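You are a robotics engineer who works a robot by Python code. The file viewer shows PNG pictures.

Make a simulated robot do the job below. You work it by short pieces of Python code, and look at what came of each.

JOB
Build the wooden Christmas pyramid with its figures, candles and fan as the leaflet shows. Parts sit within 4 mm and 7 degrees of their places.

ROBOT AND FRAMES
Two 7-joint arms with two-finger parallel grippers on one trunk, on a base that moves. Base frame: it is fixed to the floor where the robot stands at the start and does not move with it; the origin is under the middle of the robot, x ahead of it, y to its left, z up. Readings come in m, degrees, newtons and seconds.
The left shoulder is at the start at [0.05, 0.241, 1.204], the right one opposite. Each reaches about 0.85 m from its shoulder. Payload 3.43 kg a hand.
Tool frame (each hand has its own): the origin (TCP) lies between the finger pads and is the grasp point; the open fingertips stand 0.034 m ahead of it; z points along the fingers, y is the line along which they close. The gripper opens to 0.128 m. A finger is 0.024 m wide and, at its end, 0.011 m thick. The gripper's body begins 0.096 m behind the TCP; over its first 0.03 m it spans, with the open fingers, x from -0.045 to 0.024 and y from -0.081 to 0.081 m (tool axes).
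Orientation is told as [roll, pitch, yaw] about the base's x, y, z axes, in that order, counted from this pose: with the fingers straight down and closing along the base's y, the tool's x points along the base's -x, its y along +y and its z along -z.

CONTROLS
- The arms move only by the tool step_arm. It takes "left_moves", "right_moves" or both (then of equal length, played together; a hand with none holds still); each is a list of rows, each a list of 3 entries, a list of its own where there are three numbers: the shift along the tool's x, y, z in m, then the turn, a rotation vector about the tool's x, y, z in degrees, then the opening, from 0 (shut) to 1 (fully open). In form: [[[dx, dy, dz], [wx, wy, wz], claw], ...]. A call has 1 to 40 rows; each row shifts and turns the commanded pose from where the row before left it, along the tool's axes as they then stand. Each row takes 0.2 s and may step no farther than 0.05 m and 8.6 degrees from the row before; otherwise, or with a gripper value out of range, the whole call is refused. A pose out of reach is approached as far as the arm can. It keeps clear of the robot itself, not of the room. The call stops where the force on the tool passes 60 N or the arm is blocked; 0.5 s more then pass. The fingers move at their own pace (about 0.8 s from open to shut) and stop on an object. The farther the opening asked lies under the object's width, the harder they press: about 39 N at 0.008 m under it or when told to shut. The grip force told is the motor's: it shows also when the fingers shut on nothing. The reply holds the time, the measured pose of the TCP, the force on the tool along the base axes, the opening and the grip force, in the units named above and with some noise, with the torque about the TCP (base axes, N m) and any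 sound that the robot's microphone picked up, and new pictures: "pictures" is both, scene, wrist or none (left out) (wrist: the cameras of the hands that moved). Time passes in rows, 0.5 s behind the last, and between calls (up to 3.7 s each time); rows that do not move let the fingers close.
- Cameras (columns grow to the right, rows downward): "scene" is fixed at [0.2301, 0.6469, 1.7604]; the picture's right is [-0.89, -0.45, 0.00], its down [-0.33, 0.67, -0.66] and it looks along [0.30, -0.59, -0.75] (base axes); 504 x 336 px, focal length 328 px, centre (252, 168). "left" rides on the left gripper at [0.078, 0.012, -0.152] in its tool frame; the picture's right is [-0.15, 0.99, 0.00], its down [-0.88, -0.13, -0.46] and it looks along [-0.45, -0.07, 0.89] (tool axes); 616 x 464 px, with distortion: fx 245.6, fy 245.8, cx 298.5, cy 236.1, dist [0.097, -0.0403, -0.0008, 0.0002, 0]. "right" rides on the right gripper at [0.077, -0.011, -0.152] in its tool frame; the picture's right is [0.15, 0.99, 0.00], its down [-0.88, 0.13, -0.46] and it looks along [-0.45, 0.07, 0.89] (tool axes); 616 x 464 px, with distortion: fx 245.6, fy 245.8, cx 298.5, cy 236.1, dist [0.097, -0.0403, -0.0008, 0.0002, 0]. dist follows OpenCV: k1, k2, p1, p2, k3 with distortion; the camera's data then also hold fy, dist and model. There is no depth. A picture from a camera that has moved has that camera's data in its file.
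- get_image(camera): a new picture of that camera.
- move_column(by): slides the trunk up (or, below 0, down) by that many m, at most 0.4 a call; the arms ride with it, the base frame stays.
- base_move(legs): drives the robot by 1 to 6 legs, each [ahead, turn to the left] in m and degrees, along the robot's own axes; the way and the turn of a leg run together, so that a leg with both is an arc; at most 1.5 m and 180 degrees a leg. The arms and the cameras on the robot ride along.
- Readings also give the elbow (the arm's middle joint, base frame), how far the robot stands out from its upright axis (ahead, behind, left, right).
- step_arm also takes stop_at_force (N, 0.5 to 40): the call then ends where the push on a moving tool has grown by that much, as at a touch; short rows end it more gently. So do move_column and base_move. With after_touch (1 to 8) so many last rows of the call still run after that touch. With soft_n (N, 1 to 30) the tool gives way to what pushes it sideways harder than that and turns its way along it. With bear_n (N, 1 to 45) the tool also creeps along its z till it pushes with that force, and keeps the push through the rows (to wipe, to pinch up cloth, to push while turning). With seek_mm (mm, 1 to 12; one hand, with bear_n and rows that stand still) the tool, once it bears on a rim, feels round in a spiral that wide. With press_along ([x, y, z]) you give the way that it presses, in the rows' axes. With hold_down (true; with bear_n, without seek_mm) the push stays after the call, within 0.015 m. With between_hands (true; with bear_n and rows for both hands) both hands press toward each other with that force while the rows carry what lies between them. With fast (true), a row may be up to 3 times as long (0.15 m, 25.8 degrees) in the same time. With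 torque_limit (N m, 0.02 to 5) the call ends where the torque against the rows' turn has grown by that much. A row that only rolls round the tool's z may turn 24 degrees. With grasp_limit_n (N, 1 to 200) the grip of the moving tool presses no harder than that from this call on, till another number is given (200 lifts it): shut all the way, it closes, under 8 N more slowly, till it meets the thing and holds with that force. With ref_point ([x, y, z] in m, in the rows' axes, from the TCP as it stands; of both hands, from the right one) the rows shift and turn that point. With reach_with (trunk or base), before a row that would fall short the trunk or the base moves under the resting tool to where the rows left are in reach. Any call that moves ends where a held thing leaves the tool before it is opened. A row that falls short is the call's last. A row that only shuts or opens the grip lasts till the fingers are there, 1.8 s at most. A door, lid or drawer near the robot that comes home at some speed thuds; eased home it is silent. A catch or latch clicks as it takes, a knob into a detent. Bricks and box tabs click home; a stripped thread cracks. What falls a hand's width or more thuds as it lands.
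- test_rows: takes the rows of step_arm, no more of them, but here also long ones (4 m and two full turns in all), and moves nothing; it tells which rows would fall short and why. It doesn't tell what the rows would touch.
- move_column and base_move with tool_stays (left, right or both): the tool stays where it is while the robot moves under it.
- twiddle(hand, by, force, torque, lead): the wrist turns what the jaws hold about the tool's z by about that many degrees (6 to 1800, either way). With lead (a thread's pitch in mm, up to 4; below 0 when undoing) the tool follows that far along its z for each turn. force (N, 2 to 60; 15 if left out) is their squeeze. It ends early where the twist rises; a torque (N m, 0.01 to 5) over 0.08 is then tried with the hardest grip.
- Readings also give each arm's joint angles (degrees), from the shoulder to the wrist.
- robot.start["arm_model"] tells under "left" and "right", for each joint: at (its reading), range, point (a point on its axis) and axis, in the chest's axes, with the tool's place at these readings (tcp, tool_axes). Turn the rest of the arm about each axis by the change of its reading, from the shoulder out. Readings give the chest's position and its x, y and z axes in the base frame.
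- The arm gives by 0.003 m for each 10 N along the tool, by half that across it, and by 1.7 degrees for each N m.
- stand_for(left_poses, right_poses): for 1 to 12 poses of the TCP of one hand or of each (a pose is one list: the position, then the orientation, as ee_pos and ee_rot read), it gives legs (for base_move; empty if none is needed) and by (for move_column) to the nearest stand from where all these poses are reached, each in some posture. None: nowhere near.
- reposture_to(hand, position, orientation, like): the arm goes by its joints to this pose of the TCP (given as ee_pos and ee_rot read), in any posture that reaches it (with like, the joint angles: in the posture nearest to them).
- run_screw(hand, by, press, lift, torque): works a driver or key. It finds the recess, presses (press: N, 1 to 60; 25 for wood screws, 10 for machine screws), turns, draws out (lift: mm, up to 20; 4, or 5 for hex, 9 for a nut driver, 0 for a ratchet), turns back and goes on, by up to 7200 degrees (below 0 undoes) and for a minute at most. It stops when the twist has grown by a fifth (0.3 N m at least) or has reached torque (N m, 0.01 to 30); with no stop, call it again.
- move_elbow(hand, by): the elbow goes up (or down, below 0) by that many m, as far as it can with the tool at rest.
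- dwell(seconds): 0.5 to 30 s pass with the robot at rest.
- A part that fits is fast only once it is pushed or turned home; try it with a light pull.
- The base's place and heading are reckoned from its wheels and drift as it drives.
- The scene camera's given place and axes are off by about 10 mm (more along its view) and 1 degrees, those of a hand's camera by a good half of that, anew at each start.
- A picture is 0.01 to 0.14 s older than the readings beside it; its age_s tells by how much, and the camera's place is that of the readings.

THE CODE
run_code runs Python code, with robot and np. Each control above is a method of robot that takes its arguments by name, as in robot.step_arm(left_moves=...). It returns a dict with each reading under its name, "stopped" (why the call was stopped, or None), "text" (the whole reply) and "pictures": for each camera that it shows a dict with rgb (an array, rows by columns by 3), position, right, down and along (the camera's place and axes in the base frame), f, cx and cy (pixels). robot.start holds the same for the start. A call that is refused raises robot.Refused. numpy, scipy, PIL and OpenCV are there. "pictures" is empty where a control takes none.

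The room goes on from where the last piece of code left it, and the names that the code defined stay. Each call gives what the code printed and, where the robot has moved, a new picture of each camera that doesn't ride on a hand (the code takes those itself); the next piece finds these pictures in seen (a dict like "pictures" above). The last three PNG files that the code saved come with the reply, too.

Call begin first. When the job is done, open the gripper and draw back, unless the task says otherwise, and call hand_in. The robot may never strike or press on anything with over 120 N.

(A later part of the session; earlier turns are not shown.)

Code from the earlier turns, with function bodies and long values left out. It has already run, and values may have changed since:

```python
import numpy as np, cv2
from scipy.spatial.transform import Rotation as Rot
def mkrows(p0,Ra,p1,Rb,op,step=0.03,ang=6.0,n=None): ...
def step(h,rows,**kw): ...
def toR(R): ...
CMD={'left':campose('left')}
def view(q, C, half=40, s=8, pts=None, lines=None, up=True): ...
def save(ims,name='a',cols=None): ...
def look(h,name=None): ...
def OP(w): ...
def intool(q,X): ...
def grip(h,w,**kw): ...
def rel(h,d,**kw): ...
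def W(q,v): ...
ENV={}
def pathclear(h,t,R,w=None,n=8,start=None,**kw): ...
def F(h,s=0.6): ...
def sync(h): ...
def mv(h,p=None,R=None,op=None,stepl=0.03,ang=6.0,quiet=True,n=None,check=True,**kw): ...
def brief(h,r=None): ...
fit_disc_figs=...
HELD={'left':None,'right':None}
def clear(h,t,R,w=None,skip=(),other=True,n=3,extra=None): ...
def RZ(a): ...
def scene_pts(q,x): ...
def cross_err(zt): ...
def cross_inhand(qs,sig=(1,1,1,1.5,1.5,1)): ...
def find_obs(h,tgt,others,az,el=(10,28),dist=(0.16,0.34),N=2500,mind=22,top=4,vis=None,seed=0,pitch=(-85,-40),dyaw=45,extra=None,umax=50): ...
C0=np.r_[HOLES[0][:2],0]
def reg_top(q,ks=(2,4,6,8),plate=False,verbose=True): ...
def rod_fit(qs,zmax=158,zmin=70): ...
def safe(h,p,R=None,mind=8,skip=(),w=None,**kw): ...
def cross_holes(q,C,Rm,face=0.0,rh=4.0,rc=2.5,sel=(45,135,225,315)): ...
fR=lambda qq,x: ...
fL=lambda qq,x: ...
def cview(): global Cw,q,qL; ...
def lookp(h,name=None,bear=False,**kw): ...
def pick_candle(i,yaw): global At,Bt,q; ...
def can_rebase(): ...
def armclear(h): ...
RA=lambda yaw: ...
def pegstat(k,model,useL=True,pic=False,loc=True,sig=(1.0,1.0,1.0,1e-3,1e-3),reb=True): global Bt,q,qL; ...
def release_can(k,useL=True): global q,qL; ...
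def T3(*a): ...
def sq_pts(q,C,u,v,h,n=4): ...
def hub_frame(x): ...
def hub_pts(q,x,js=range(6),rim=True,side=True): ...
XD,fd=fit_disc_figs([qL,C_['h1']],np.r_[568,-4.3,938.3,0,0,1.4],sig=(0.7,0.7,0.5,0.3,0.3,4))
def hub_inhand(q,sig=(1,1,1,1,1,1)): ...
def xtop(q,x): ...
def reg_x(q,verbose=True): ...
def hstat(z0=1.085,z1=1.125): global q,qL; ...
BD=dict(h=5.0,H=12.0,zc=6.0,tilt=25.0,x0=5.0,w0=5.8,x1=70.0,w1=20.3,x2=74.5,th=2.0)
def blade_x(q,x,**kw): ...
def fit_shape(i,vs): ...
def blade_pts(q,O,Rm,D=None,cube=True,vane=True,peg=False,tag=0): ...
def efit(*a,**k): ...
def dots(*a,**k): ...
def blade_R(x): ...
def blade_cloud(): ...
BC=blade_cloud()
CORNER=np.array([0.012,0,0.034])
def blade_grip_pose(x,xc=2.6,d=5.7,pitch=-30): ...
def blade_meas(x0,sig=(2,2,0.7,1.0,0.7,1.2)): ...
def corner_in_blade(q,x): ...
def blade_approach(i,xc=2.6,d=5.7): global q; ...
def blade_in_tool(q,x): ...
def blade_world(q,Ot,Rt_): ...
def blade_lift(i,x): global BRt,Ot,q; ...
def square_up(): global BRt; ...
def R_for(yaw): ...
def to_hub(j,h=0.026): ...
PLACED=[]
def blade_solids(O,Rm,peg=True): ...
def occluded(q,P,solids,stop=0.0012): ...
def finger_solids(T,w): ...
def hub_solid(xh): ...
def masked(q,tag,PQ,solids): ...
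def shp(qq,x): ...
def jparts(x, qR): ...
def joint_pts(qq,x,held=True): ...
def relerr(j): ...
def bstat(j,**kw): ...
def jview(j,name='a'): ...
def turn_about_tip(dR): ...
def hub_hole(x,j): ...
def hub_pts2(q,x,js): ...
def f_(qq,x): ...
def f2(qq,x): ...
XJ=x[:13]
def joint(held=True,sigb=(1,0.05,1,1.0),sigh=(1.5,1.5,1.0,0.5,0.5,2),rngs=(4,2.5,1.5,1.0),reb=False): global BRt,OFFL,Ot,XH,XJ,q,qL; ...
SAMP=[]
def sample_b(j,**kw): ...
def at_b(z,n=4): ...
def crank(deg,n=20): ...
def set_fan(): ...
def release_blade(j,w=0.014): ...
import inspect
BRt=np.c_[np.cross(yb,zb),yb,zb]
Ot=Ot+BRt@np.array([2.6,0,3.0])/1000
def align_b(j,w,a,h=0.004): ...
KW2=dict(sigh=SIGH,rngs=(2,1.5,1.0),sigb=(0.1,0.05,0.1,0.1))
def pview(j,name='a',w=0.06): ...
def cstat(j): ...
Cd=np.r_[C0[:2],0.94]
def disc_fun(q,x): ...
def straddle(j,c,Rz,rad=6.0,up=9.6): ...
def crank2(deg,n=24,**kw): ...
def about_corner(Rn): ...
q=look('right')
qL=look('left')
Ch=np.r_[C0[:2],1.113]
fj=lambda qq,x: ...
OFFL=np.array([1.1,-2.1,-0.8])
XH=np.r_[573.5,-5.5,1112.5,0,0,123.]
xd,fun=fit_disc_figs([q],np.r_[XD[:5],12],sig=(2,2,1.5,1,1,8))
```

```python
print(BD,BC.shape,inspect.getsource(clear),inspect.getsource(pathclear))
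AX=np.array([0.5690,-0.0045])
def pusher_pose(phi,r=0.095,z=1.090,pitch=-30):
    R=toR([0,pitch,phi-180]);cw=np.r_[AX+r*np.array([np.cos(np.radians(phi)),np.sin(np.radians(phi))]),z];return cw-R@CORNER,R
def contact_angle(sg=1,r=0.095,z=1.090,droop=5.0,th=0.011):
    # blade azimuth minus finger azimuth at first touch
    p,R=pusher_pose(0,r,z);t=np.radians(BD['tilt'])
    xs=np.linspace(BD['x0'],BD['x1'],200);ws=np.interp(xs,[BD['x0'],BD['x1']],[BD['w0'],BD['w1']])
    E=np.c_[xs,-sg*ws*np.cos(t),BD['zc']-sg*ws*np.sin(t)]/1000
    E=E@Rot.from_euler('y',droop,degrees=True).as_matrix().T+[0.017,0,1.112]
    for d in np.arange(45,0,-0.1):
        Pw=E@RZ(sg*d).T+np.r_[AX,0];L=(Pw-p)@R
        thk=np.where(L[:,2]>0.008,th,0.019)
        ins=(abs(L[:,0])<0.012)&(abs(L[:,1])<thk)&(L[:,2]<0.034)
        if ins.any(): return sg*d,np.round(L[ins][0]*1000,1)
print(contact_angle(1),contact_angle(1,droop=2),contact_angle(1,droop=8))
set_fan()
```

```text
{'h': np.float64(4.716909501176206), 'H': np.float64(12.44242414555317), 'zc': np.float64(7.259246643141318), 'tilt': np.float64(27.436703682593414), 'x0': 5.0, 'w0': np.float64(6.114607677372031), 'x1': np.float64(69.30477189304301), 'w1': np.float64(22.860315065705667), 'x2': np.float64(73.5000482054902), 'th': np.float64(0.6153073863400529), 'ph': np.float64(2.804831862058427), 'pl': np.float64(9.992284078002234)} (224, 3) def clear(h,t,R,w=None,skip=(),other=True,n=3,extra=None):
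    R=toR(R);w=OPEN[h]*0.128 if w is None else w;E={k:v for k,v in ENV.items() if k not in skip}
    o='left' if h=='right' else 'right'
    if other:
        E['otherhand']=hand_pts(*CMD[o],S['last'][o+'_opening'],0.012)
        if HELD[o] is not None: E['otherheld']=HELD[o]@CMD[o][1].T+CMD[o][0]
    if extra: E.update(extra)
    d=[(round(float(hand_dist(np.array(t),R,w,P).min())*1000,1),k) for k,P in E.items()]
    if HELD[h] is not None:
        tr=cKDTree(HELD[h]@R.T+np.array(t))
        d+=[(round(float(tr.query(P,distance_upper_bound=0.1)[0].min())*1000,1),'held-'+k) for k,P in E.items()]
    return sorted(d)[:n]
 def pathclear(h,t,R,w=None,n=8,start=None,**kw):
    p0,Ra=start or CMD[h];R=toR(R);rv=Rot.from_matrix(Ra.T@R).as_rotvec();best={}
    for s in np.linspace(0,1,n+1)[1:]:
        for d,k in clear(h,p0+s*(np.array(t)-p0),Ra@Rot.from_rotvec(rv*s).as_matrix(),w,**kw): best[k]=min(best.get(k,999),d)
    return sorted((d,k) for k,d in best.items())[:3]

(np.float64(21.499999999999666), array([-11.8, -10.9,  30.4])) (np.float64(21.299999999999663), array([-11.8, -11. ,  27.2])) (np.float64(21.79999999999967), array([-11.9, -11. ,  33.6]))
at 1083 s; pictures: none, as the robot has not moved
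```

```python
def pusher_down(phi,z=1.087):
    p0=CMD['right'][0];p,R=pusher_pose(phi,z=1.16)
    print(safe('right',[p0[0],p0[1],max(p0[2],p[2])],op=0.0,grasp_limit_n=10))
    print(safe('right',p,R))
    p,R=pusher_pose(phi,z=z);print(safe('right',p,R,mind=4,stepl=0.005,stop_at_force=2));armclear('right')
    PUSH['phi']=phi;PUSH['z']=z
PUSH={}
def pusher_to(phi,dstep=1.5):
    n=max(3,int(np.ceil(abs(phi-PUSH['phi'])/dstep)));n=min(n,40);rows=[];pp,RR=CMD['right']
    for s in np.arange(1,n+1)/n:
        s=np.sin(s*np.pi/2)*0.6+0.4*s
        p1,R1=pusher_pose(PUSH['phi']+s*(phi-PUSH['phi']),z=PUSH['z']);rows+=mkrows(pp,RR,p1,R1,0.0,n=1);pp,RR=p1,R1
    t=robot.test_rows(right_moves=rows)['text']
    if 'every row is in reach' not in t: raise RuntimeError(t)
    r=step('right',rows,stop_at_force=2.5);brief('right');CMD['right']=(pp,RR)
    if r['stopped']: sync('right');raise RuntimeError('force in push')
    PUSH['phi']=phi
pusher_down(XH[5]+120-21.5-8)
q=look('right');qL=look('left')
save([view(q,np.r_[AX+[-0.03,-0.04],1.11],110,3),view(qL,np.r_[AX+[-0.04,-0.04],1.11],110,3)],'a')
```

```text
[(20.9, 'fan2'), (21.2, 'fan3'), (33.6, 'hub')]
[(37.1, 'fan2'), (38.5, 'fan3'), (50.1, 'hub')]
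[(12.4, 'fan2'), (44.7, 'cross'), (48.4, 'P6')]
  arm right [(198, 'fan2'), (231, 'hub')] elbow [0.406, -0.4524, 1.302] [114.3, 47.0, -84.0, 137.5, 95.5, -74.2, 52.6]
at 1091 s; pictures: scene, a.png
```

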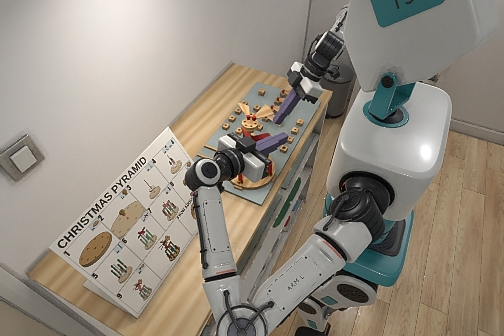

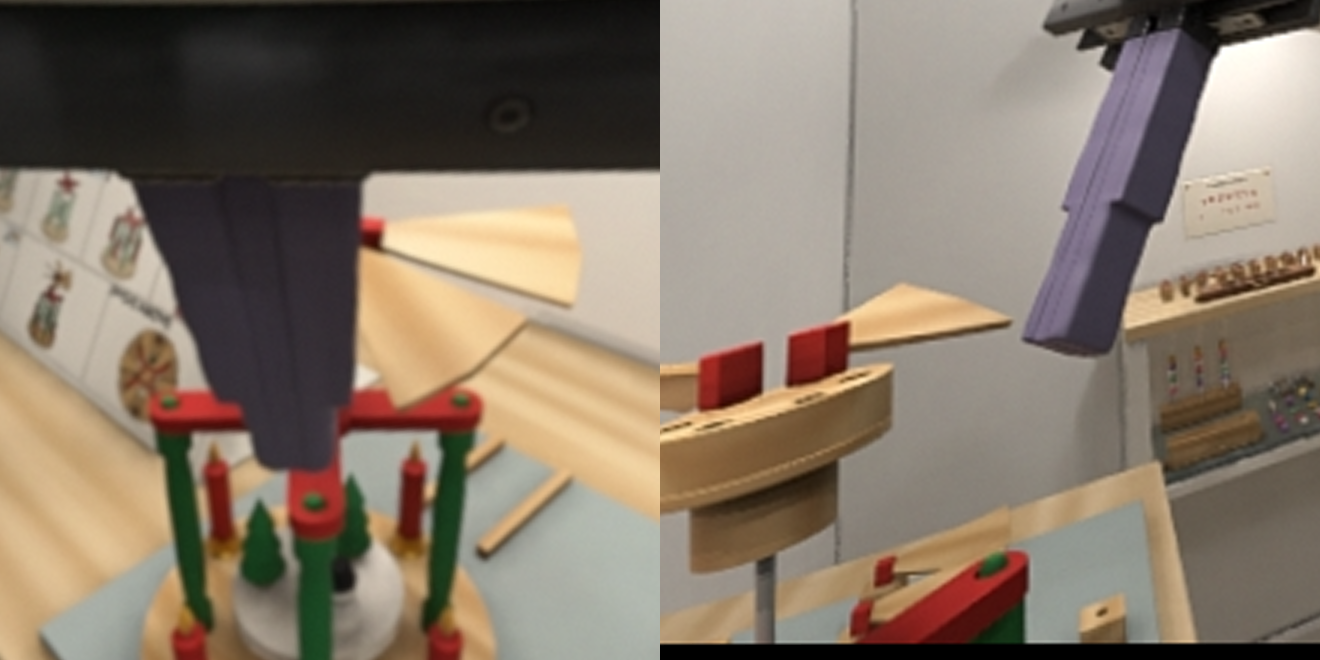

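```python
def pusher_up(back=6):
    pusher_to(PUSH['phi']-back,2);p,R=pusher_pose(PUSH['phi'],z=1.16);r=mv('right',p,R,stepl=0.01,stop_at_force=2)
def hub_look(yaw0,az=211):
    R=toR([0,-28,az-180]);cw=np.r_[AX+0.02*np.array([np.cos(np.radians(az)),np.sin(np.radians(az))]),1.155]
    print(safe('right',cw-R@CORNER,R,op=OP(0.024)));XH[5]=yaw0
    joint(held=False,sigh=(1.5,1.5,1,2,2,4),rngs=(3,2,1.5,1));print('hub',np.round(XH-np.r_[C0*1000,0,0,0],1),OFFL);set_fan()
    save([dots(qL,fj,XJ,Ch+OFFL/1000,(70,55),6),dots(q,fj,XJ,Ch,(60,55),6)],'a')
pusher_to(249.5);XH[5]=151;set_fan();pusher_up()
XH[:3]=[570.5,-4.5,1112.7];OFFL=np.array([1.1,-2.1,-0.8]);hub_look(151)
```

```text
R pos [0.5336, -0.0971, 1.1247] rot [0.5, -30.0, 69.2] F [0.4, -0.1, -0.2] T [0.0, -0.01, -0.01] open 0.0001 grip 26.0 
R pos [0.5238, -0.0947, 1.1258] rot [0.3, -30.0, 63.1] F [0.3, 0.6, 0.7] T [0.0, -0.02, 0.0] open 0.0001 grip 25.6 
[(30.3, 'fan2'), (36.7, 'fan3'), (42.5, 'hub')]
hub [   4.1   -0.3 1112.5    1.8   -2.7  145.7] [ 0.512  -0.9475 -0.0466]
at 1102 s; pictures: scene, a.png
```

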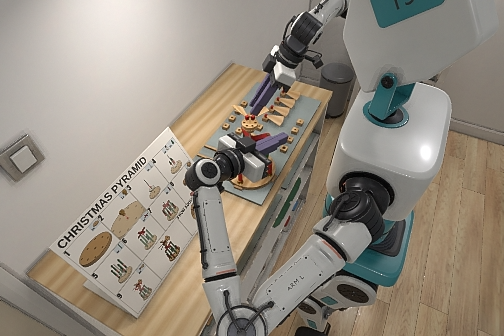

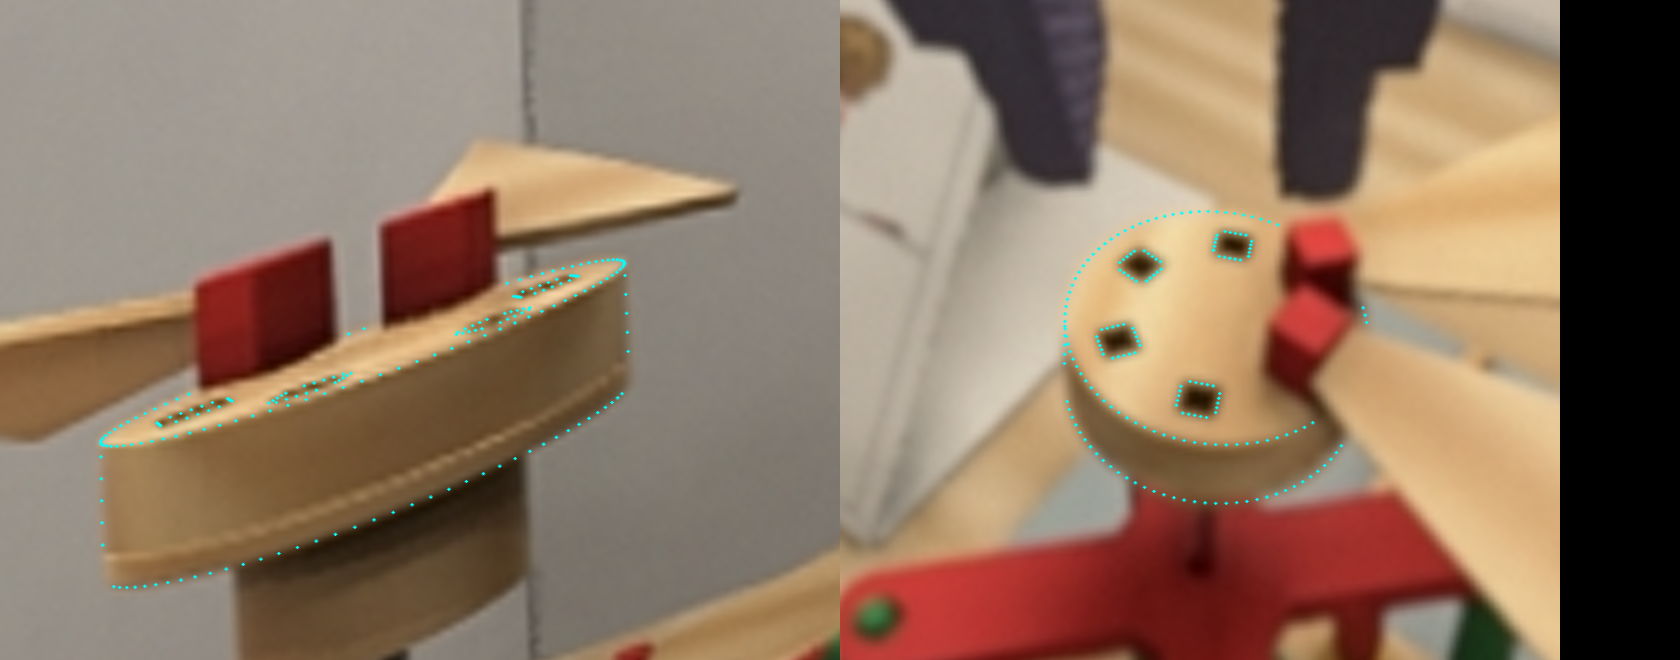

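```python
print(safe('right',[0.56,-0.08,1.21]))
print(safe('right',[0.6,-0.2,1.19],[0,-30,30]))
x=blade_approach(2,xc=4.6,d=3.2)
save([dots(q,blade_x,x,x[:3]/1000+[-0.025,0,0],(50,70),5)],'a')
```

```text
[(34.2, 'fan2'), (41.3, 'fan3'), (44.4, 'hub')]
[(44.5, 'fan2'), (71.7, 'fan3'), (72.2, 'hub')]
[(88.4, 'fan2'), (117.3, 'fan3'), (144.2, 'bl2')]
[(36.7, 'bl2'), (43.7, 'bl3'), (49.6, 'holders')]
[ 636.856  -267.656   908.0008    1.0385    2.4833  179.8102]
corner [ 3.57 -1.25  5.06] [  1.03   2.41 179.99]
corner [ 4.69 -0.18 -3.46] [  0.94   2.35 179.91]
at 1114 s; pictures: scene, a.png
```

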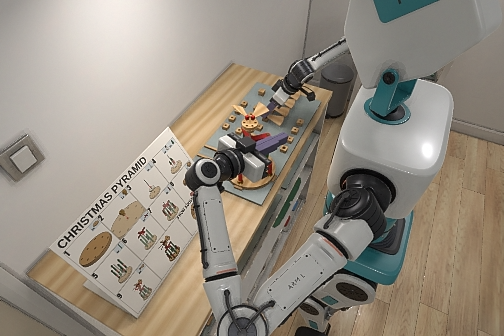

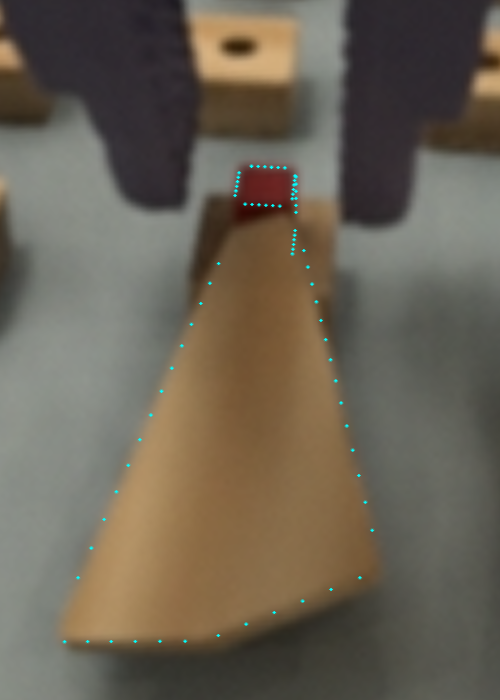

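```python
print(x,W(q,CORNER)*1000,CMD['right'][0],q['T'][0])
xf=efit([q],blade_x,np.r_[636.8,x[1],908.8,0,2.4,180],(1.0,2,0.2,1,0.4,1.2));print(xf,corner_in_blade(q,xf))
```

```text
[ 637.9312 -268.6913  907.2992    0.9356    2.3528  179.9139] [ 632.8933 -268.3655  915.6327] [ 0.6253 -0.2692  0.95  ] [ 0.6264 -0.2685  0.9511]
   fit n=73/76 med=0.19px
[ 637.9462 -268.6362  907.2736    0.5692    2.38    179.9202] [ 4.7018 -0.1786 -3.436 ]
at 1114 s; pictures: none, as the robot has not moved
```

```python
im=blade_lift(2,x);print(Ot*1000,np.round(BRt,3));square_up();Ot[1]=0.0001;save([im],'a')
```

```text
R pos [0.6261, -0.2677, 0.9509] rot [0.5, -29.9, -0.5] F [1.0, 0.5, 0.1] T [-0.02, -0.01, 0.01] open 0.0089 grip 22.7 
after grip [-0.08 -0.17 -0.03 -0.11 -0.5  -1.14] [ 4.66 -0.17 -3.39] [-0.3 -0.7  0.5]
R pos [0.6249, -0.269, 0.9679] rot [0.5, -29.9, -0.5] F [0.1, -0.8, 0.2] T [-0.03, -0.01, -0.02] open 0.0089 grip 21.9 
   fit n=50/76 med=0.13px
slip [ 0.72  0.8  -0.69  0.1   0.16  0.41] [ 5.31  0.64 -2.67] 0.0089
[11.6541  0.3935 44.7433] [[ 0.885 -0.004 -0.466]
 [ 0.007 -1.     0.022]
 [-0.466 -0.023 -0.884]]
at 1121 s; pictures: scene, a.png
```

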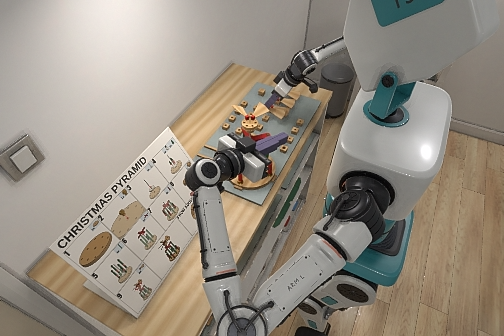

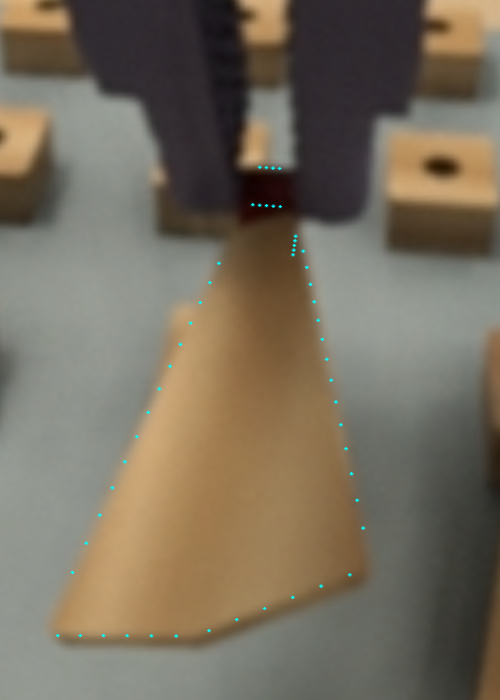

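```python
Ot=np.array([12.3,0.1,42.0])/1000;j=1;XHs=XH.copy()
to_hub(j,h=0.024)
q=look('right');qL=look('left');X0=np.r_[XH,OFFL,0,0,0,0];P=hub_hole(XH,j)[0]
def bview(X,name='a'):
    P=hub_hole(XH,j)[0];save([dots(qL,joint_pts,X,P+OFFL/1000+[0,0,0.014],(70,55),7),dots(q,joint_pts,X,P+[0,0,0.005],(70,70),5)],name)
bview(X0)
```

```text
[(19.6, 'held-holders'), (39.6, 'held-bench'), (39.8, 'holders')]
[(69.3, 'held-holders'), (75.2, 'held-bl3'), (85.1, 'bl3')]
[(39.9, 'held-fan2'), (53.4, 'held-hub'), (57.2, 'held-fan3')]
[(26.1, 'held-fan2'), (31.2, 'held-fan3'), (36.9, 'held-hub')]
[(5.9, 'held-fan2'), (11.0, 'held-hub'), (17.5, 'held-fan3')]
  arm right [(232, 'fan2'), (238, 'hub')] elbow [0.4487, -0.3601, 1.3484] [119.7, 26.9, -83.4, 116.6, 97.0, -84.3, 67.7]
at 1129 s; pictures: scene, a.png
```

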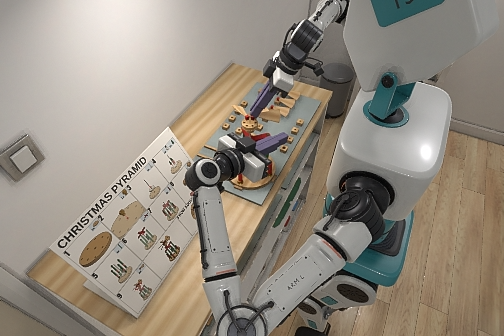

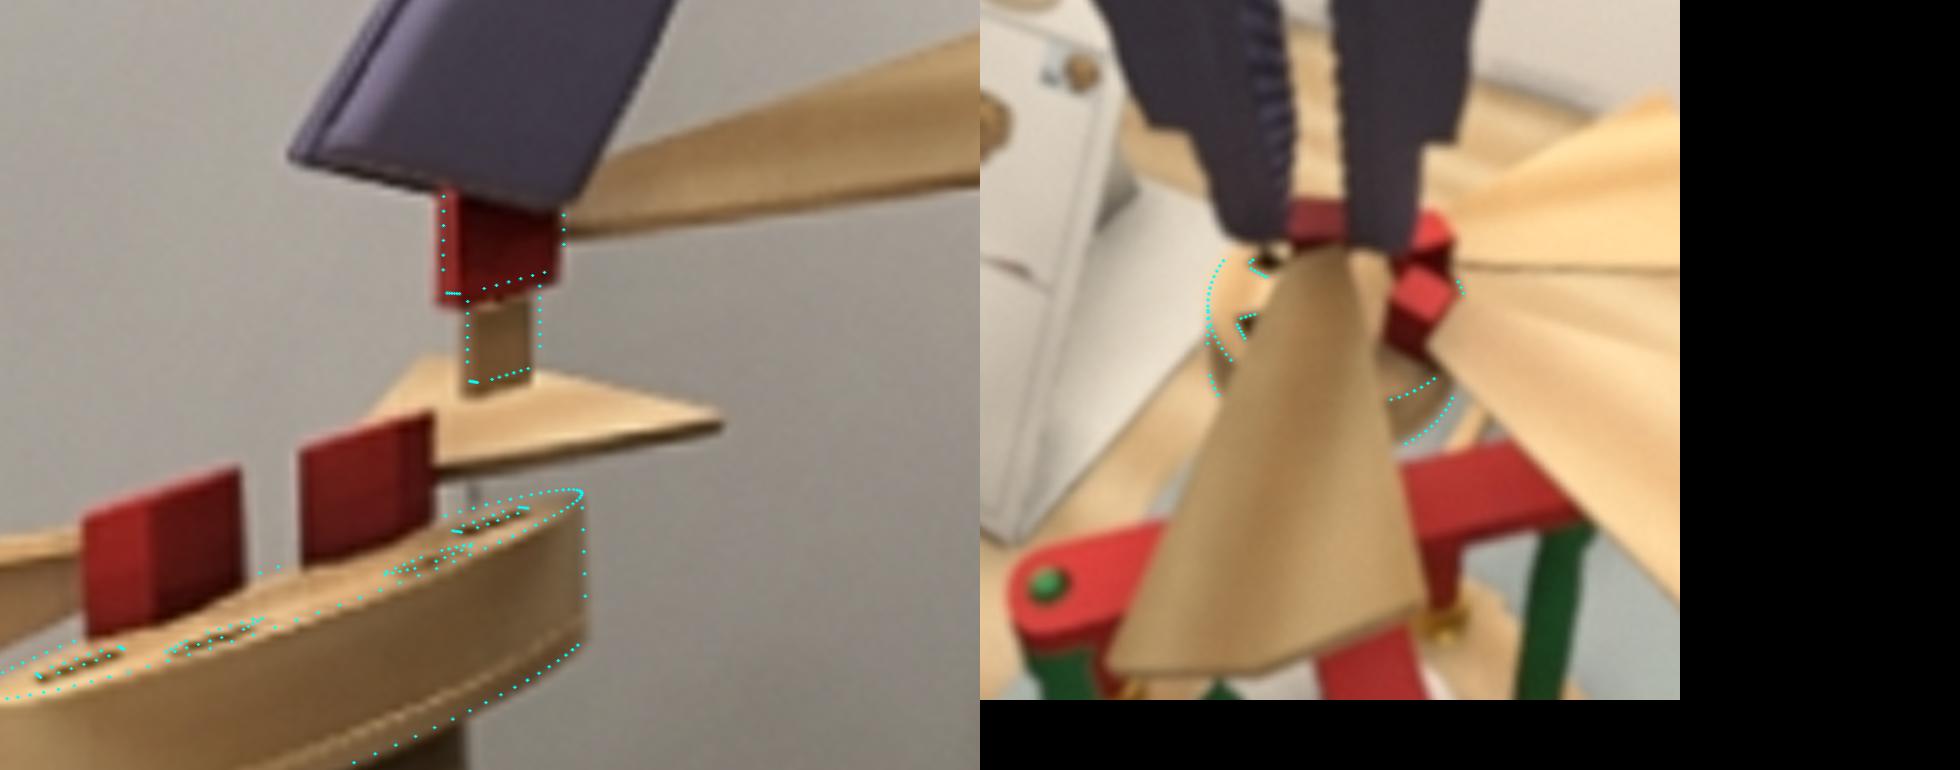

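```python
def joint(held=True,sigb=(1,0.05,1,1.0),sigh=(1.5,1.5,1.0,1.5,1.5,2),rngs=(2.5,2,1.5,1.0),reb=False):
    global q,qL,XH,XJ,OFFL,Ot,BRt
    q=look('right');qL=look('left')
    XJ=efit([q,qL],lambda qq,x:joint_pts(qq,x,held),np.r_[XH,OFFL,0,0,0,0],np.r_[sigh,2.0,2.0,2.0,sigb],rngs=rngs,quiet=True);XH=XJ[:6].copy();OFFL=XJ[6:9].copy()
    if reb:
        O,Rb=jparts(XJ,q);print('   rebase',np.round(XJ[9:],2));Ot=intool(q,O);BRt=q['T'][1].T@Rb;XJ[9:]=0
    return XJ
def hover_seq(j):
    w,l,a=bstat(j,reb=True,rngs=(3,2,1.5,1));print(Ot*1000)
    if np.abs(a).max()>6: raise RuntimeError('odd fit')
    align_b(j,w,a);SAMP.clear();sample_b(j,reb=True,rngs=(2,1.5,1))
    for z in (1.8,3.0,1.6):
        r=mv('right',at_b(z),stepl=0.001,stop_at_force=2);sample_b(j,**KW2)
    print(np.round(np.array(SAMP)-np.mean(SAMP,0),2));jview(j)
hover_seq(j)
```

```text
rebase [-1.34  0.   -1.08  0.34]
tip rad/tan/up [ 0.14 -2.83 13.98] rot [ 3.4  0.8 -0.6] hub [   4.7    0.2 1112.5    1.8   -2.9  146.2] inhand [0. 0. 0. 0.] F [ 0.8 -0.1 -0.9]
[11.6185  0.0999 43.582 ]
   rebase [-0.43 -0.   -0.12  1.28]
tip rad/tan/up [-2.62  0.72  4.91] rot [ 0.1  1.1 -0.4] hub [   4.6    0.2 1112.5    1.8   -3.1  146.7] inhand [0. 0. 0. 0.] F [-0.7  0.4  0.3]
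tip rad/tan/up [-0.24 -0.04  2.36] rot [-0.2  1.3  0.3] hub [   4.4    0.5 1111.8    1.8   -2.9  145.9] inhand [ 0.02 -0.   -0.01 -0.  ] F [ 0.5  0.5 -1. ]
tip rad/tan/up [-0.28 -1.39  3.27] rot [ 0.   1.2 -0.2] hub [   4.1    0.2 1112.1    1.9   -3.   146.5] inhand [ 0.02 -0.   -0.03 -0.  ] F [0.  0.5 0.7]
tip rad/tan/up [-0.21 -1.01  1.11] rot [-0.1  1.2  0.6] hub [   4.4    0.  1111.7    1.9   -2.9  145.5] inhand [ 0.   -0.   -0.   -0.01] F [ 0.6 -0.3 -0.4]
[[ 0.   -0.65 -0.28]
 [ 0.28 -0.62  0.27]
 [-0.12  0.56  0.34]
 [-0.15  0.71 -0.33]]
at 1142 s; pictures: scene, a.png
```

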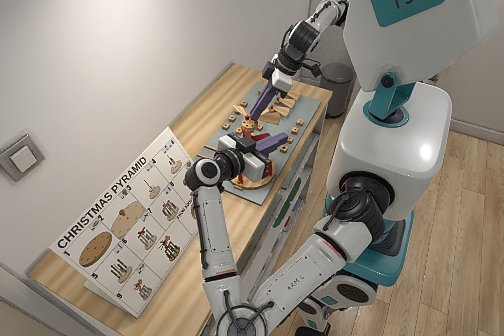

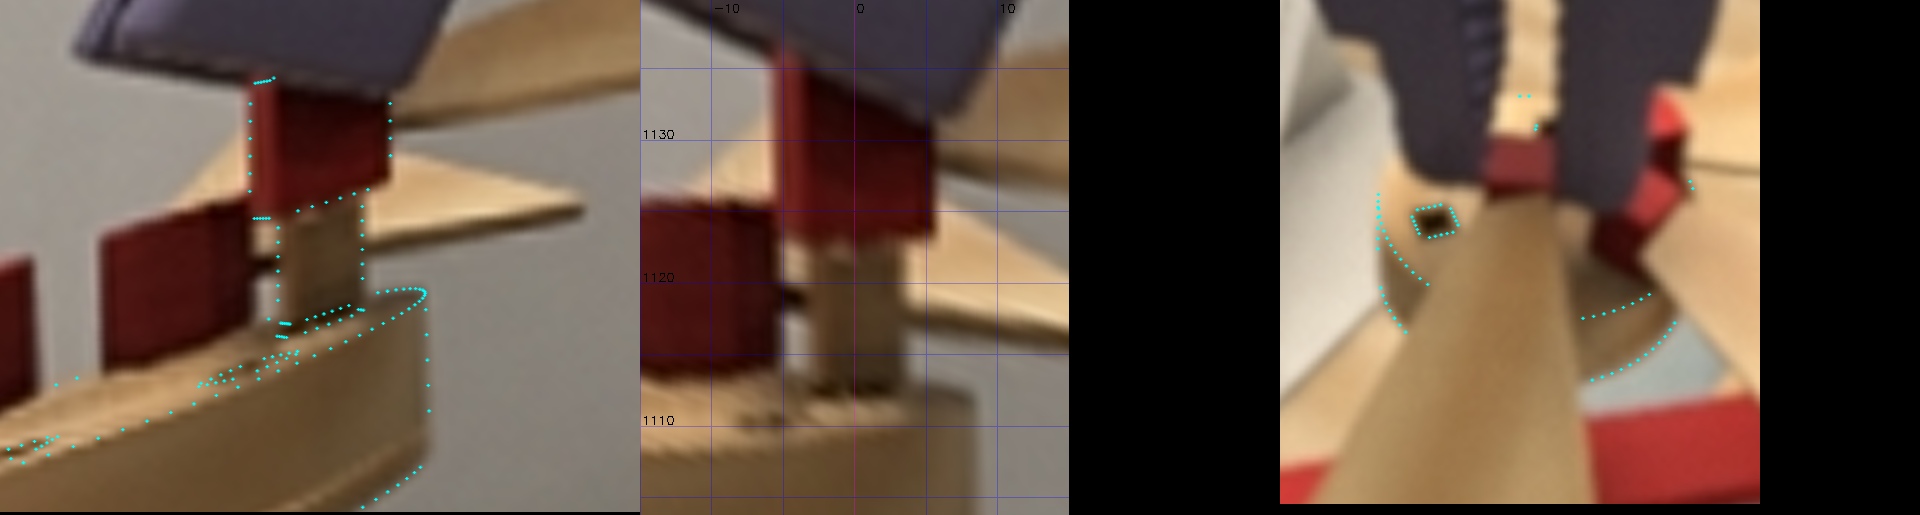

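```python
for z in (2.8,1.3):
    r=mv('right',at_b(z,3),stepl=0.001,stop_at_force=2);w,l,a=sample_b(j,**KW2)
print(np.round(np.array(SAMP)-np.mean(SAMP,0),2))
if np.abs(l[:2]).max()<0.6:
    r=mv('right',at_b(-2.8,4),stepl=0.0007,stop_at_force=2);w,l,a=bstat(j,**KW2)
jview(j)
```

```text
tip rad/tan/up [-0.19 -0.14  2.31] rot [-0.1  1.2  0.3] hub [   4.2   -0.1 1111.7    1.8   -2.9  145.8] inhand [ 0.02 -0.   -0.03 -0.  ] F [ 0.  -0.5 -0.4]
tip rad/tan/up [-0.18 -0.22  2.31] rot [-0.1  1.2  0.2] hub [   4.1   -0.1 1111.7    1.8   -2.9  146. ] inhand [ 0.01 -0.   -0.01  0.  ] F [-0.4 -0.5  0.1]
[[-0.05 -0.81 -0.36]
 [ 0.23 -0.79  0.19]
 [-0.17  0.4   0.26]
 [-0.2   0.54 -0.41]
 [ 0.14  0.15 -0.47]
 [ 0.06  0.52  0.8 ]]
R pos [0.5476, -0.0178, 1.1661] rot [4.0, -27.0, 24.3] F [-0.4, -0.5, 0.1] T [0.02, -0.01, 0.01] open 0.0089 grip 22.7 STOP stopped in row 6 (right hand): the force on the tool changed by as much as was asked; the 
tip rad/tan/up [0.82 0.11 0.16] rot [-1.4 -1.1 -0. ] hub [   3.5    1.9 1112.    -0.8   -2.7  146.3] inhand [ 0.02 -0.   -0.03 -0.  ] F [ 0.2 -0.5  0.5]
at 1150 s; pictures: scene, a.png
```

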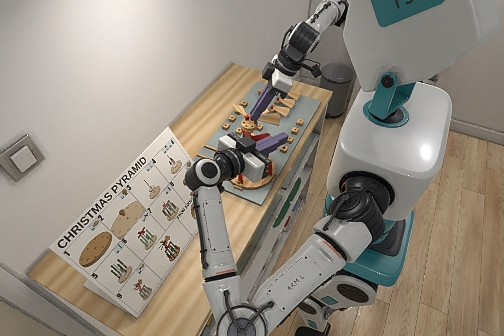

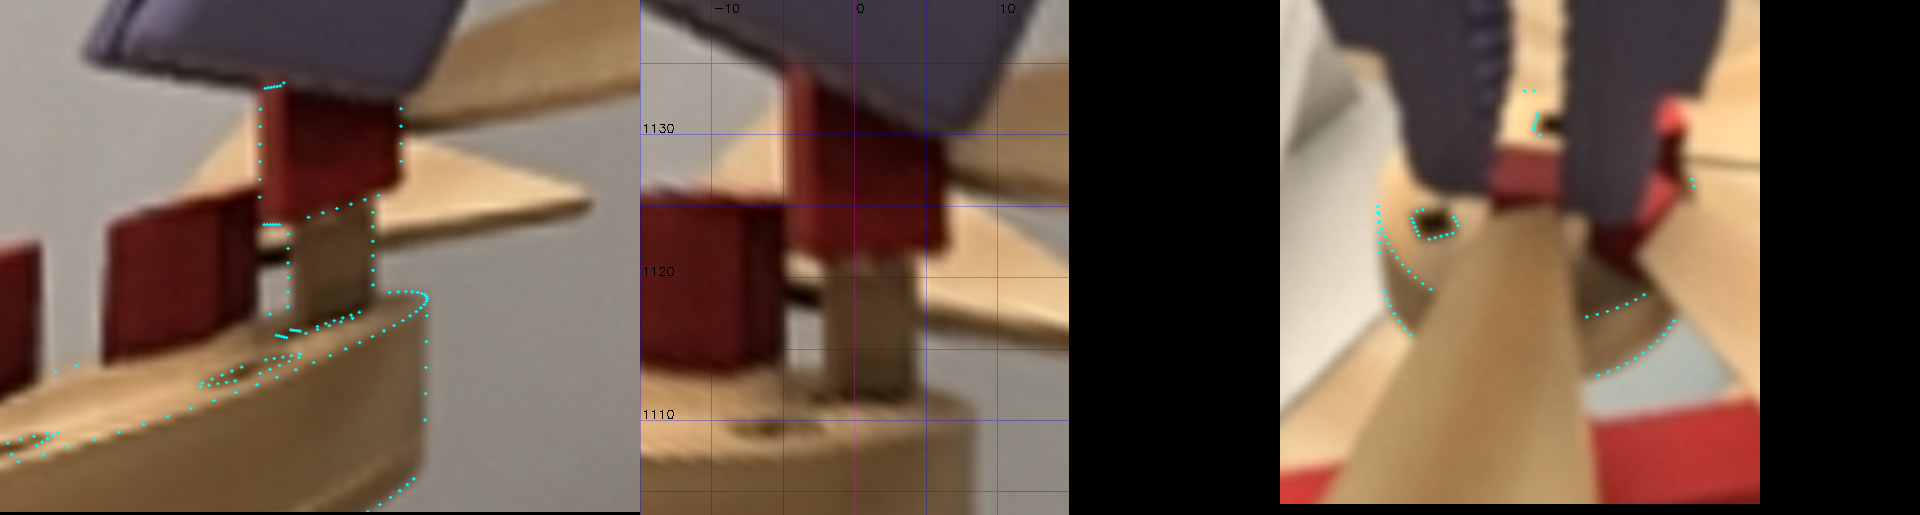

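```python
mv('right',at_b(2.8,4),stepl=0.001,stop_at_force=2);SAMP.clear();w,l,a=sample_b(j,**KW2)
mv('right',at_b(1.2,4),stepl=0.001,stop_at_force=2);w,l,a=sample_b(j,**KW2)
jview(j);print(CMD['right'][0],q['T'][0])
```

```text
tip rad/tan/up [0.74 4.41 1.45] rot [-1.3 -1.1 -0.4] hub [   3.1    0.1 1112.    -0.8   -2.9  146.6] inhand [ 0.02 -0.   -0.02 -0.02] F [-0.4 -0.4 -0.1]
tip rad/tan/up [-0.34  1.03  0.28] rot [-1.2 -1.   0.5] hub [   3.2    0.3 1112.1   -0.7   -2.8  145.6] inhand [ 0.02 -0.   -0.02  0.01] F [0.2 0.  0.5]
[ 0.5478 -0.0173  1.1669] [ 0.5489 -0.0196  1.1659]
at 1156 s; pictures: scene, a.png
```

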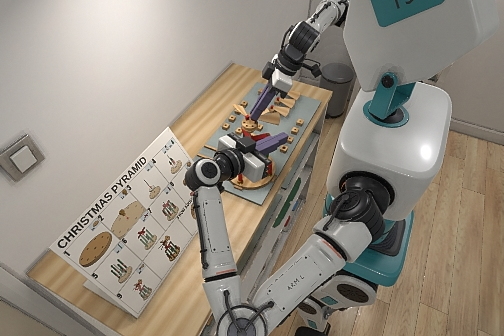

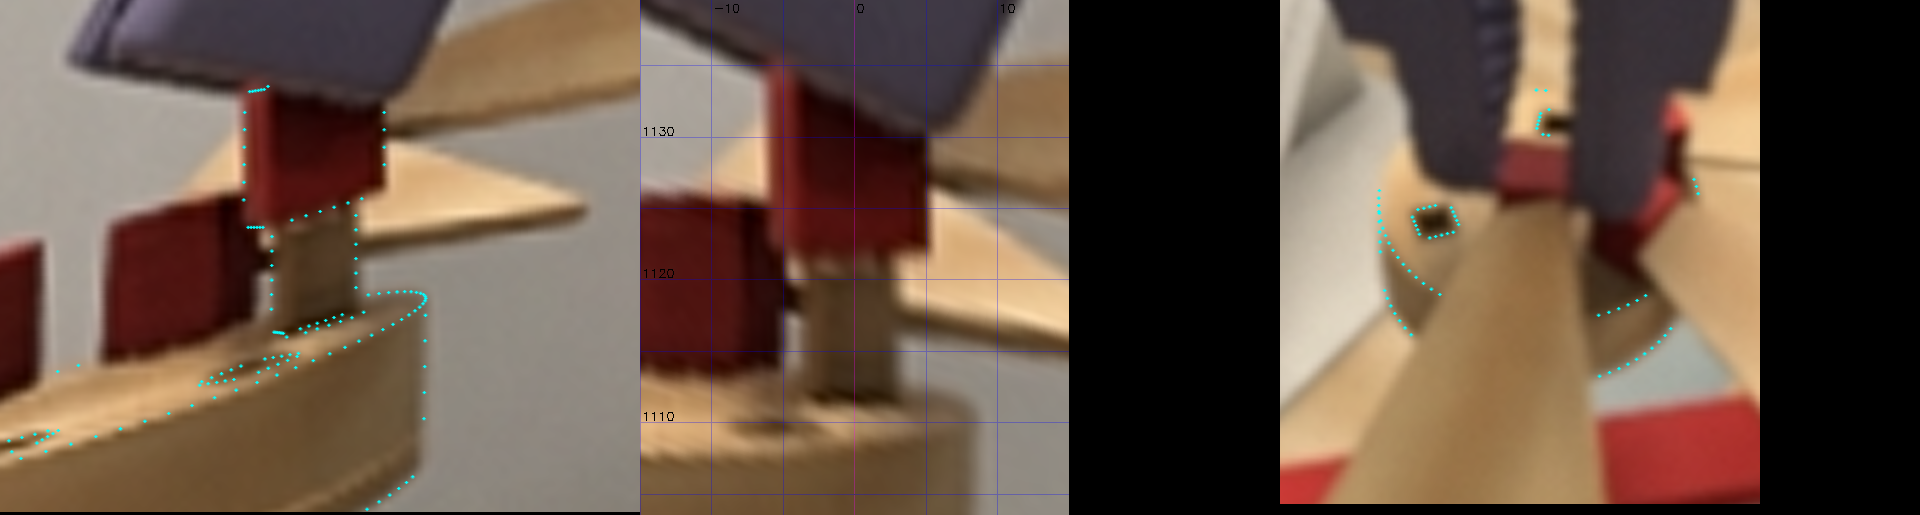

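```python
def try_insert(j,tries=6,tol=0.45,bias=(-0.25,0)):
    Rz=RZ(XH[5]+60*j);b=Rz@np.array([bias[0],bias[1],0])/1000
    for k in range(tries):
        for z in (2.4,0.9):
            r=mv('right',at_b(z,3)+b,stepl=0.0007,stop_at_force=2)
            if r['stopped']: SAMP.clear()
            w,l,a=sample_b(j,**KW2)
        if abs(l[0]-bias[0])<tol and abs(l[1]-bias[1])<tol:
            r=mv('right',CMD['right'][0]+hub_hole(XH,j)[1][:,2]*(-0.0028-l[2]/1000),stepl=0.0006,stop_at_force=2);w,l,a=bstat(j,**KW2);return r,l
    return None,l
SAMP[:]=SAMP[-1:]
r,l=try_insert(j);jview(j)
```

```text
tip rad/tan/up [-0.46 -0.27  3.21] rot [-1.2 -1.2  0.6] hub [   4.1    1.  1111.8   -0.8   -3.   145.6] inhand [ 0.02 -0.   -0.02 -0.01] F [-0.4 -0.6  0.1]
tip rad/tan/up [0.31 0.02 1.64] rot [-1.3 -1.1  1.4] hub [   4.8    1.1 1111.3   -0.8   -2.9  144.8] inhand [ 0.01 -0.   -0.01 -0.01] F [ 0.4 -0.6  0. ]
tip rad/tan/up [-0.64 -0.    1.65] rot [-1.2 -1.1  1.6] hub [   4.     0.5 1111.7   -0.8   -2.9  144.5] inhand [ 0.01 -0.   -0.03 -0.01] F [0.9 1.2 1. ]
tip rad/tan/up [-0.51 -0.05  0.09] rot [-1.3 -1.1  1.3] hub [   4.1    0.8 1112.4   -0.8   -2.9  144.9] inhand [-0.   -0.   -0.68 -0.  ] F [-0.2 -0.2  0.5]
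tip rad/tan/up [-0.06 -0.05 -1.62] rot [-1.3 -0.7  1.6] hub [   3.7    1.5 1111.3   -0.4   -2.6  144.6] inhand [ 0.02 -0.   -0.01 -0.01] F [ 0.2  0.4 -0.1]
at 1169 s; pictures: scene, a.png
```

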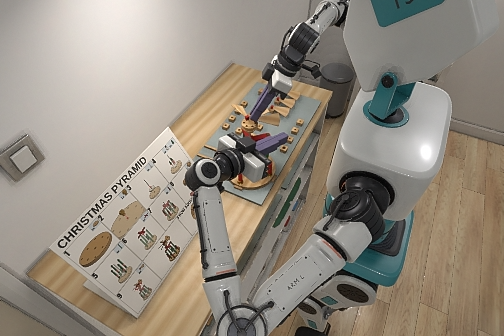

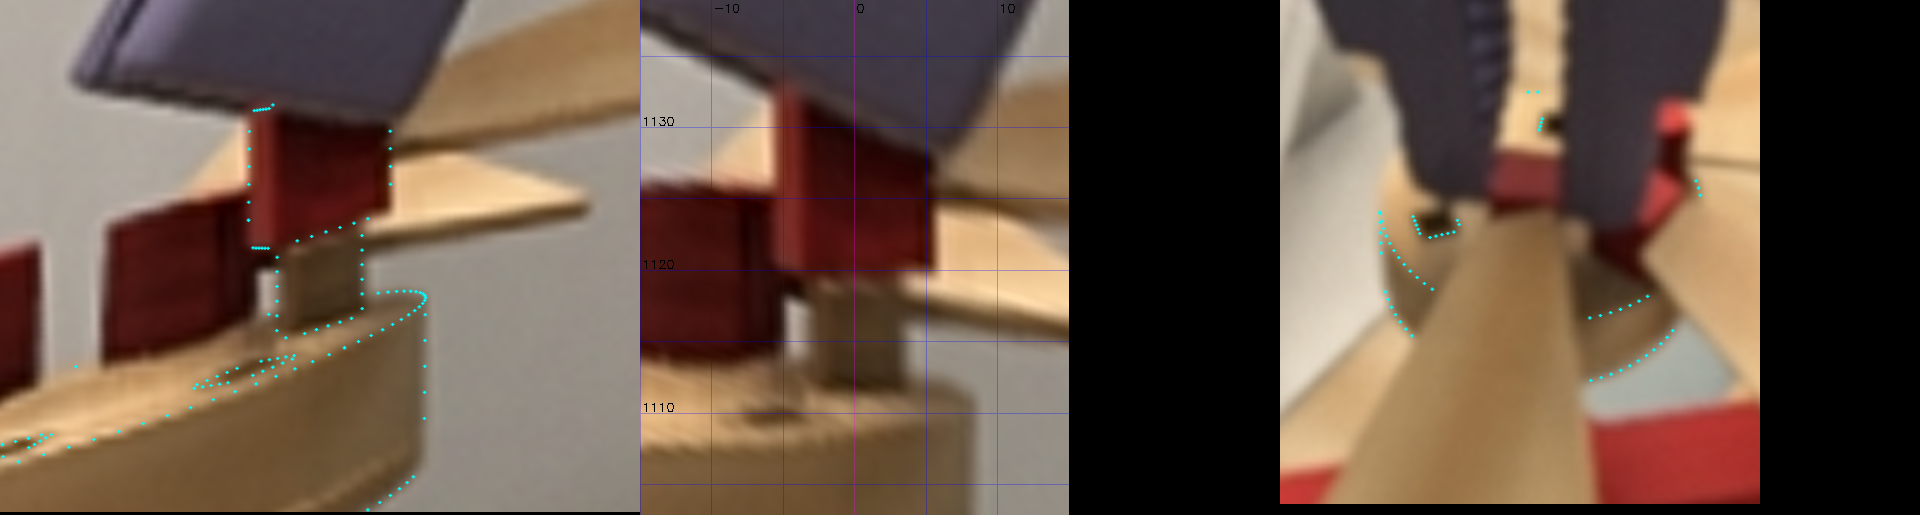

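```python
r=mv('right',CMD['right'][0]+hub_hole(XH,j)[1][:,2]*(-0.0096-l[2]/1000),stepl=0.0007,stop_at_force=2);w,l,a=bstat(j,**KW2);jview(j)
```

```text
R pos [0.5486, -0.0178, 1.1577] rot [3.9, -27.1, 24.4] F [-1.3, 0.2, 0.4] T [0.0, -0.04, -0.02] open 0.0089 grip 22.6 STOP stopped in row 12 (right hand): the force on the tool changed by as much as was asked; the
tip rad/tan/up [-0.04 -0.28 -7.15] rot [-0.7 -1.   1.3] hub [   4.2    0.6 1112.3   -0.5   -3.3  144.9] inhand [-0.   -0.   -0.   -0.01] F [-0.1  0.1  1.7]
at 1174 s; pictures: scene, a.png
```

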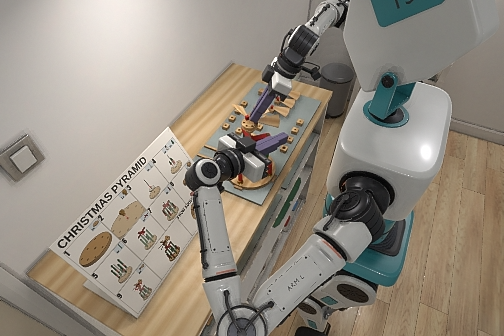

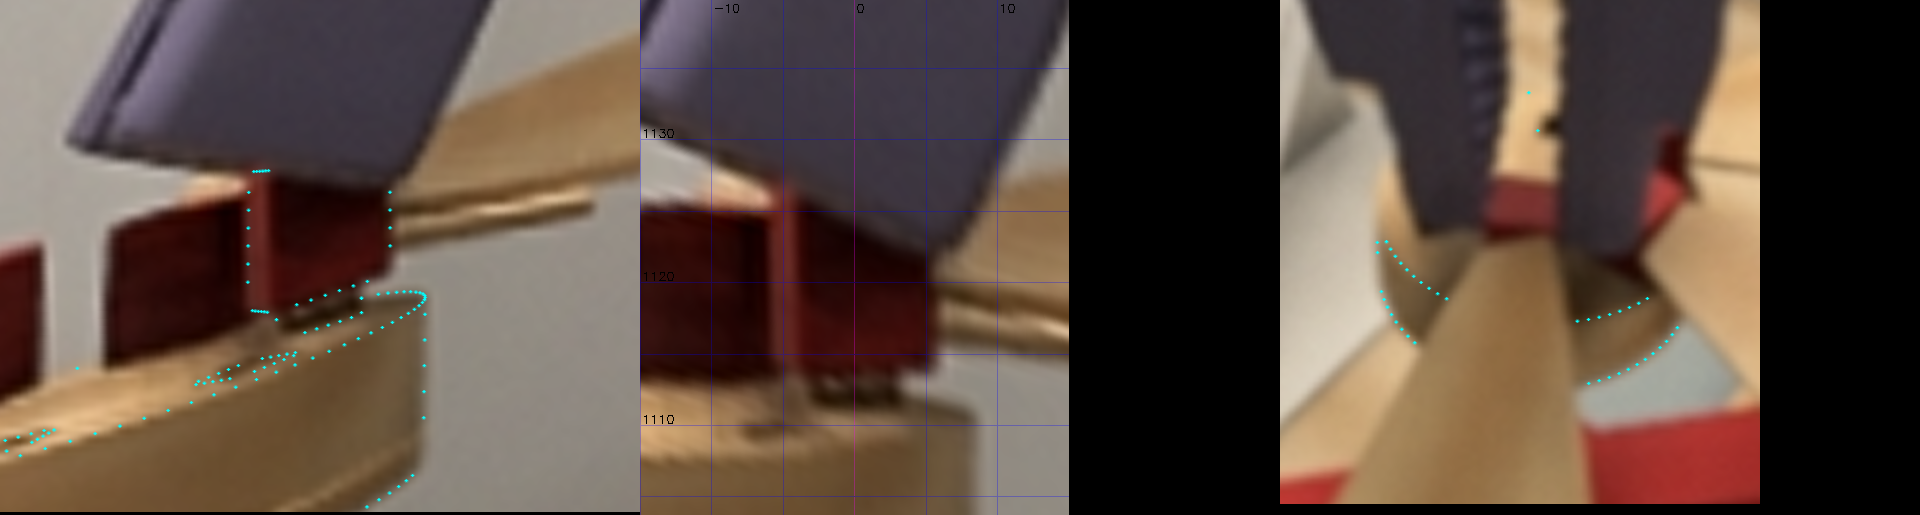

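```python
def cstat(j):
    joint(held=False);P,Rj=hub_hole(XH,j);Rz=RZ(XH[5]+60*j);c=Rz.T@(W(q,CORNER)-P)*1000
    print('corner rad/tan/up',np.round(c,2),'hub',np.round(XH-np.r_[C0*1000,0,0,0],1),'F',np.round(F('right'),1));return c,Rz
def release_press(j):
    grip('right',0.0128);HELD['right']=None
    if j not in PLACED: PLACED.append(j)
    r=rel('right',[0,0,10],stepl=0.003,stop_at_force=3)
    c,Rz=cstat(j);pview(j,'a')
    mv('right',CMD['right'][0]+Rz@((np.array([0.5,0,0])-c)*[1,1,0])/1000,stepl=0.002,stop_at_force=2)
    grip('right',0.0,grasp_limit_n=10);c,Rz=cstat(j)
    r=mv('right',CMD['right'][0]+Rz@(np.array([0.3,0,11.8])-c)/1000,stepl=0.0007,stop_at_force=1.8)
    c,Rz=cstat(j);pview(j,'b')
    rel('right',[0,0,25],stepl=0.004);joint(held=False);set_fan();pview(j,'c')
release_press(j)
```

```text
R pos [0.5485, -0.0178, 1.1579] rot [3.9, -27.1, 24.4] F [0.0, -0.6, 1.9] T [0.01, 0.0, -0.03] open 0.013 grip 0.1 
corner rad/tan/up [ 4.58 -1.08 22.69] hub [   3.7   -0.5 1111.4   -1.3   -4.3  144.2] F [0.  0.  0.1]
R pos [0.5522, -0.0161, 1.1683] rot [3.9, -27.1, 24.5] F [1.1, 0.3, -0.4] T [0.02, 0.03, 0.01] open 0.0 grip 23.4 
corner rad/tan/up [-0.32 -0.15 21.77] hub [   3.1   -0.8 1111.    -0.8   -3.4  145.2] F [-0.4  0.3  0.1]
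R pos [0.5524, -0.0163, 1.1609] rot [3.9, -27.1, 24.5] F [-0.1, 0.1, 0.7] T [-0.02, 0.01, 0.02] open 0.0 grip 23.4 STOP stopped in row 14 (right hand): the force on the tool changed by as much as was asked; the
corner rad/tan/up [-0.15 -0.4  14.38] hub [   3.9   -0.5 1111.1   -1.2   -3.2  146.2] F [-0.3  0.8  0.4]
at 1189 s; pictures: scene, a.png, b.png, c.png
```

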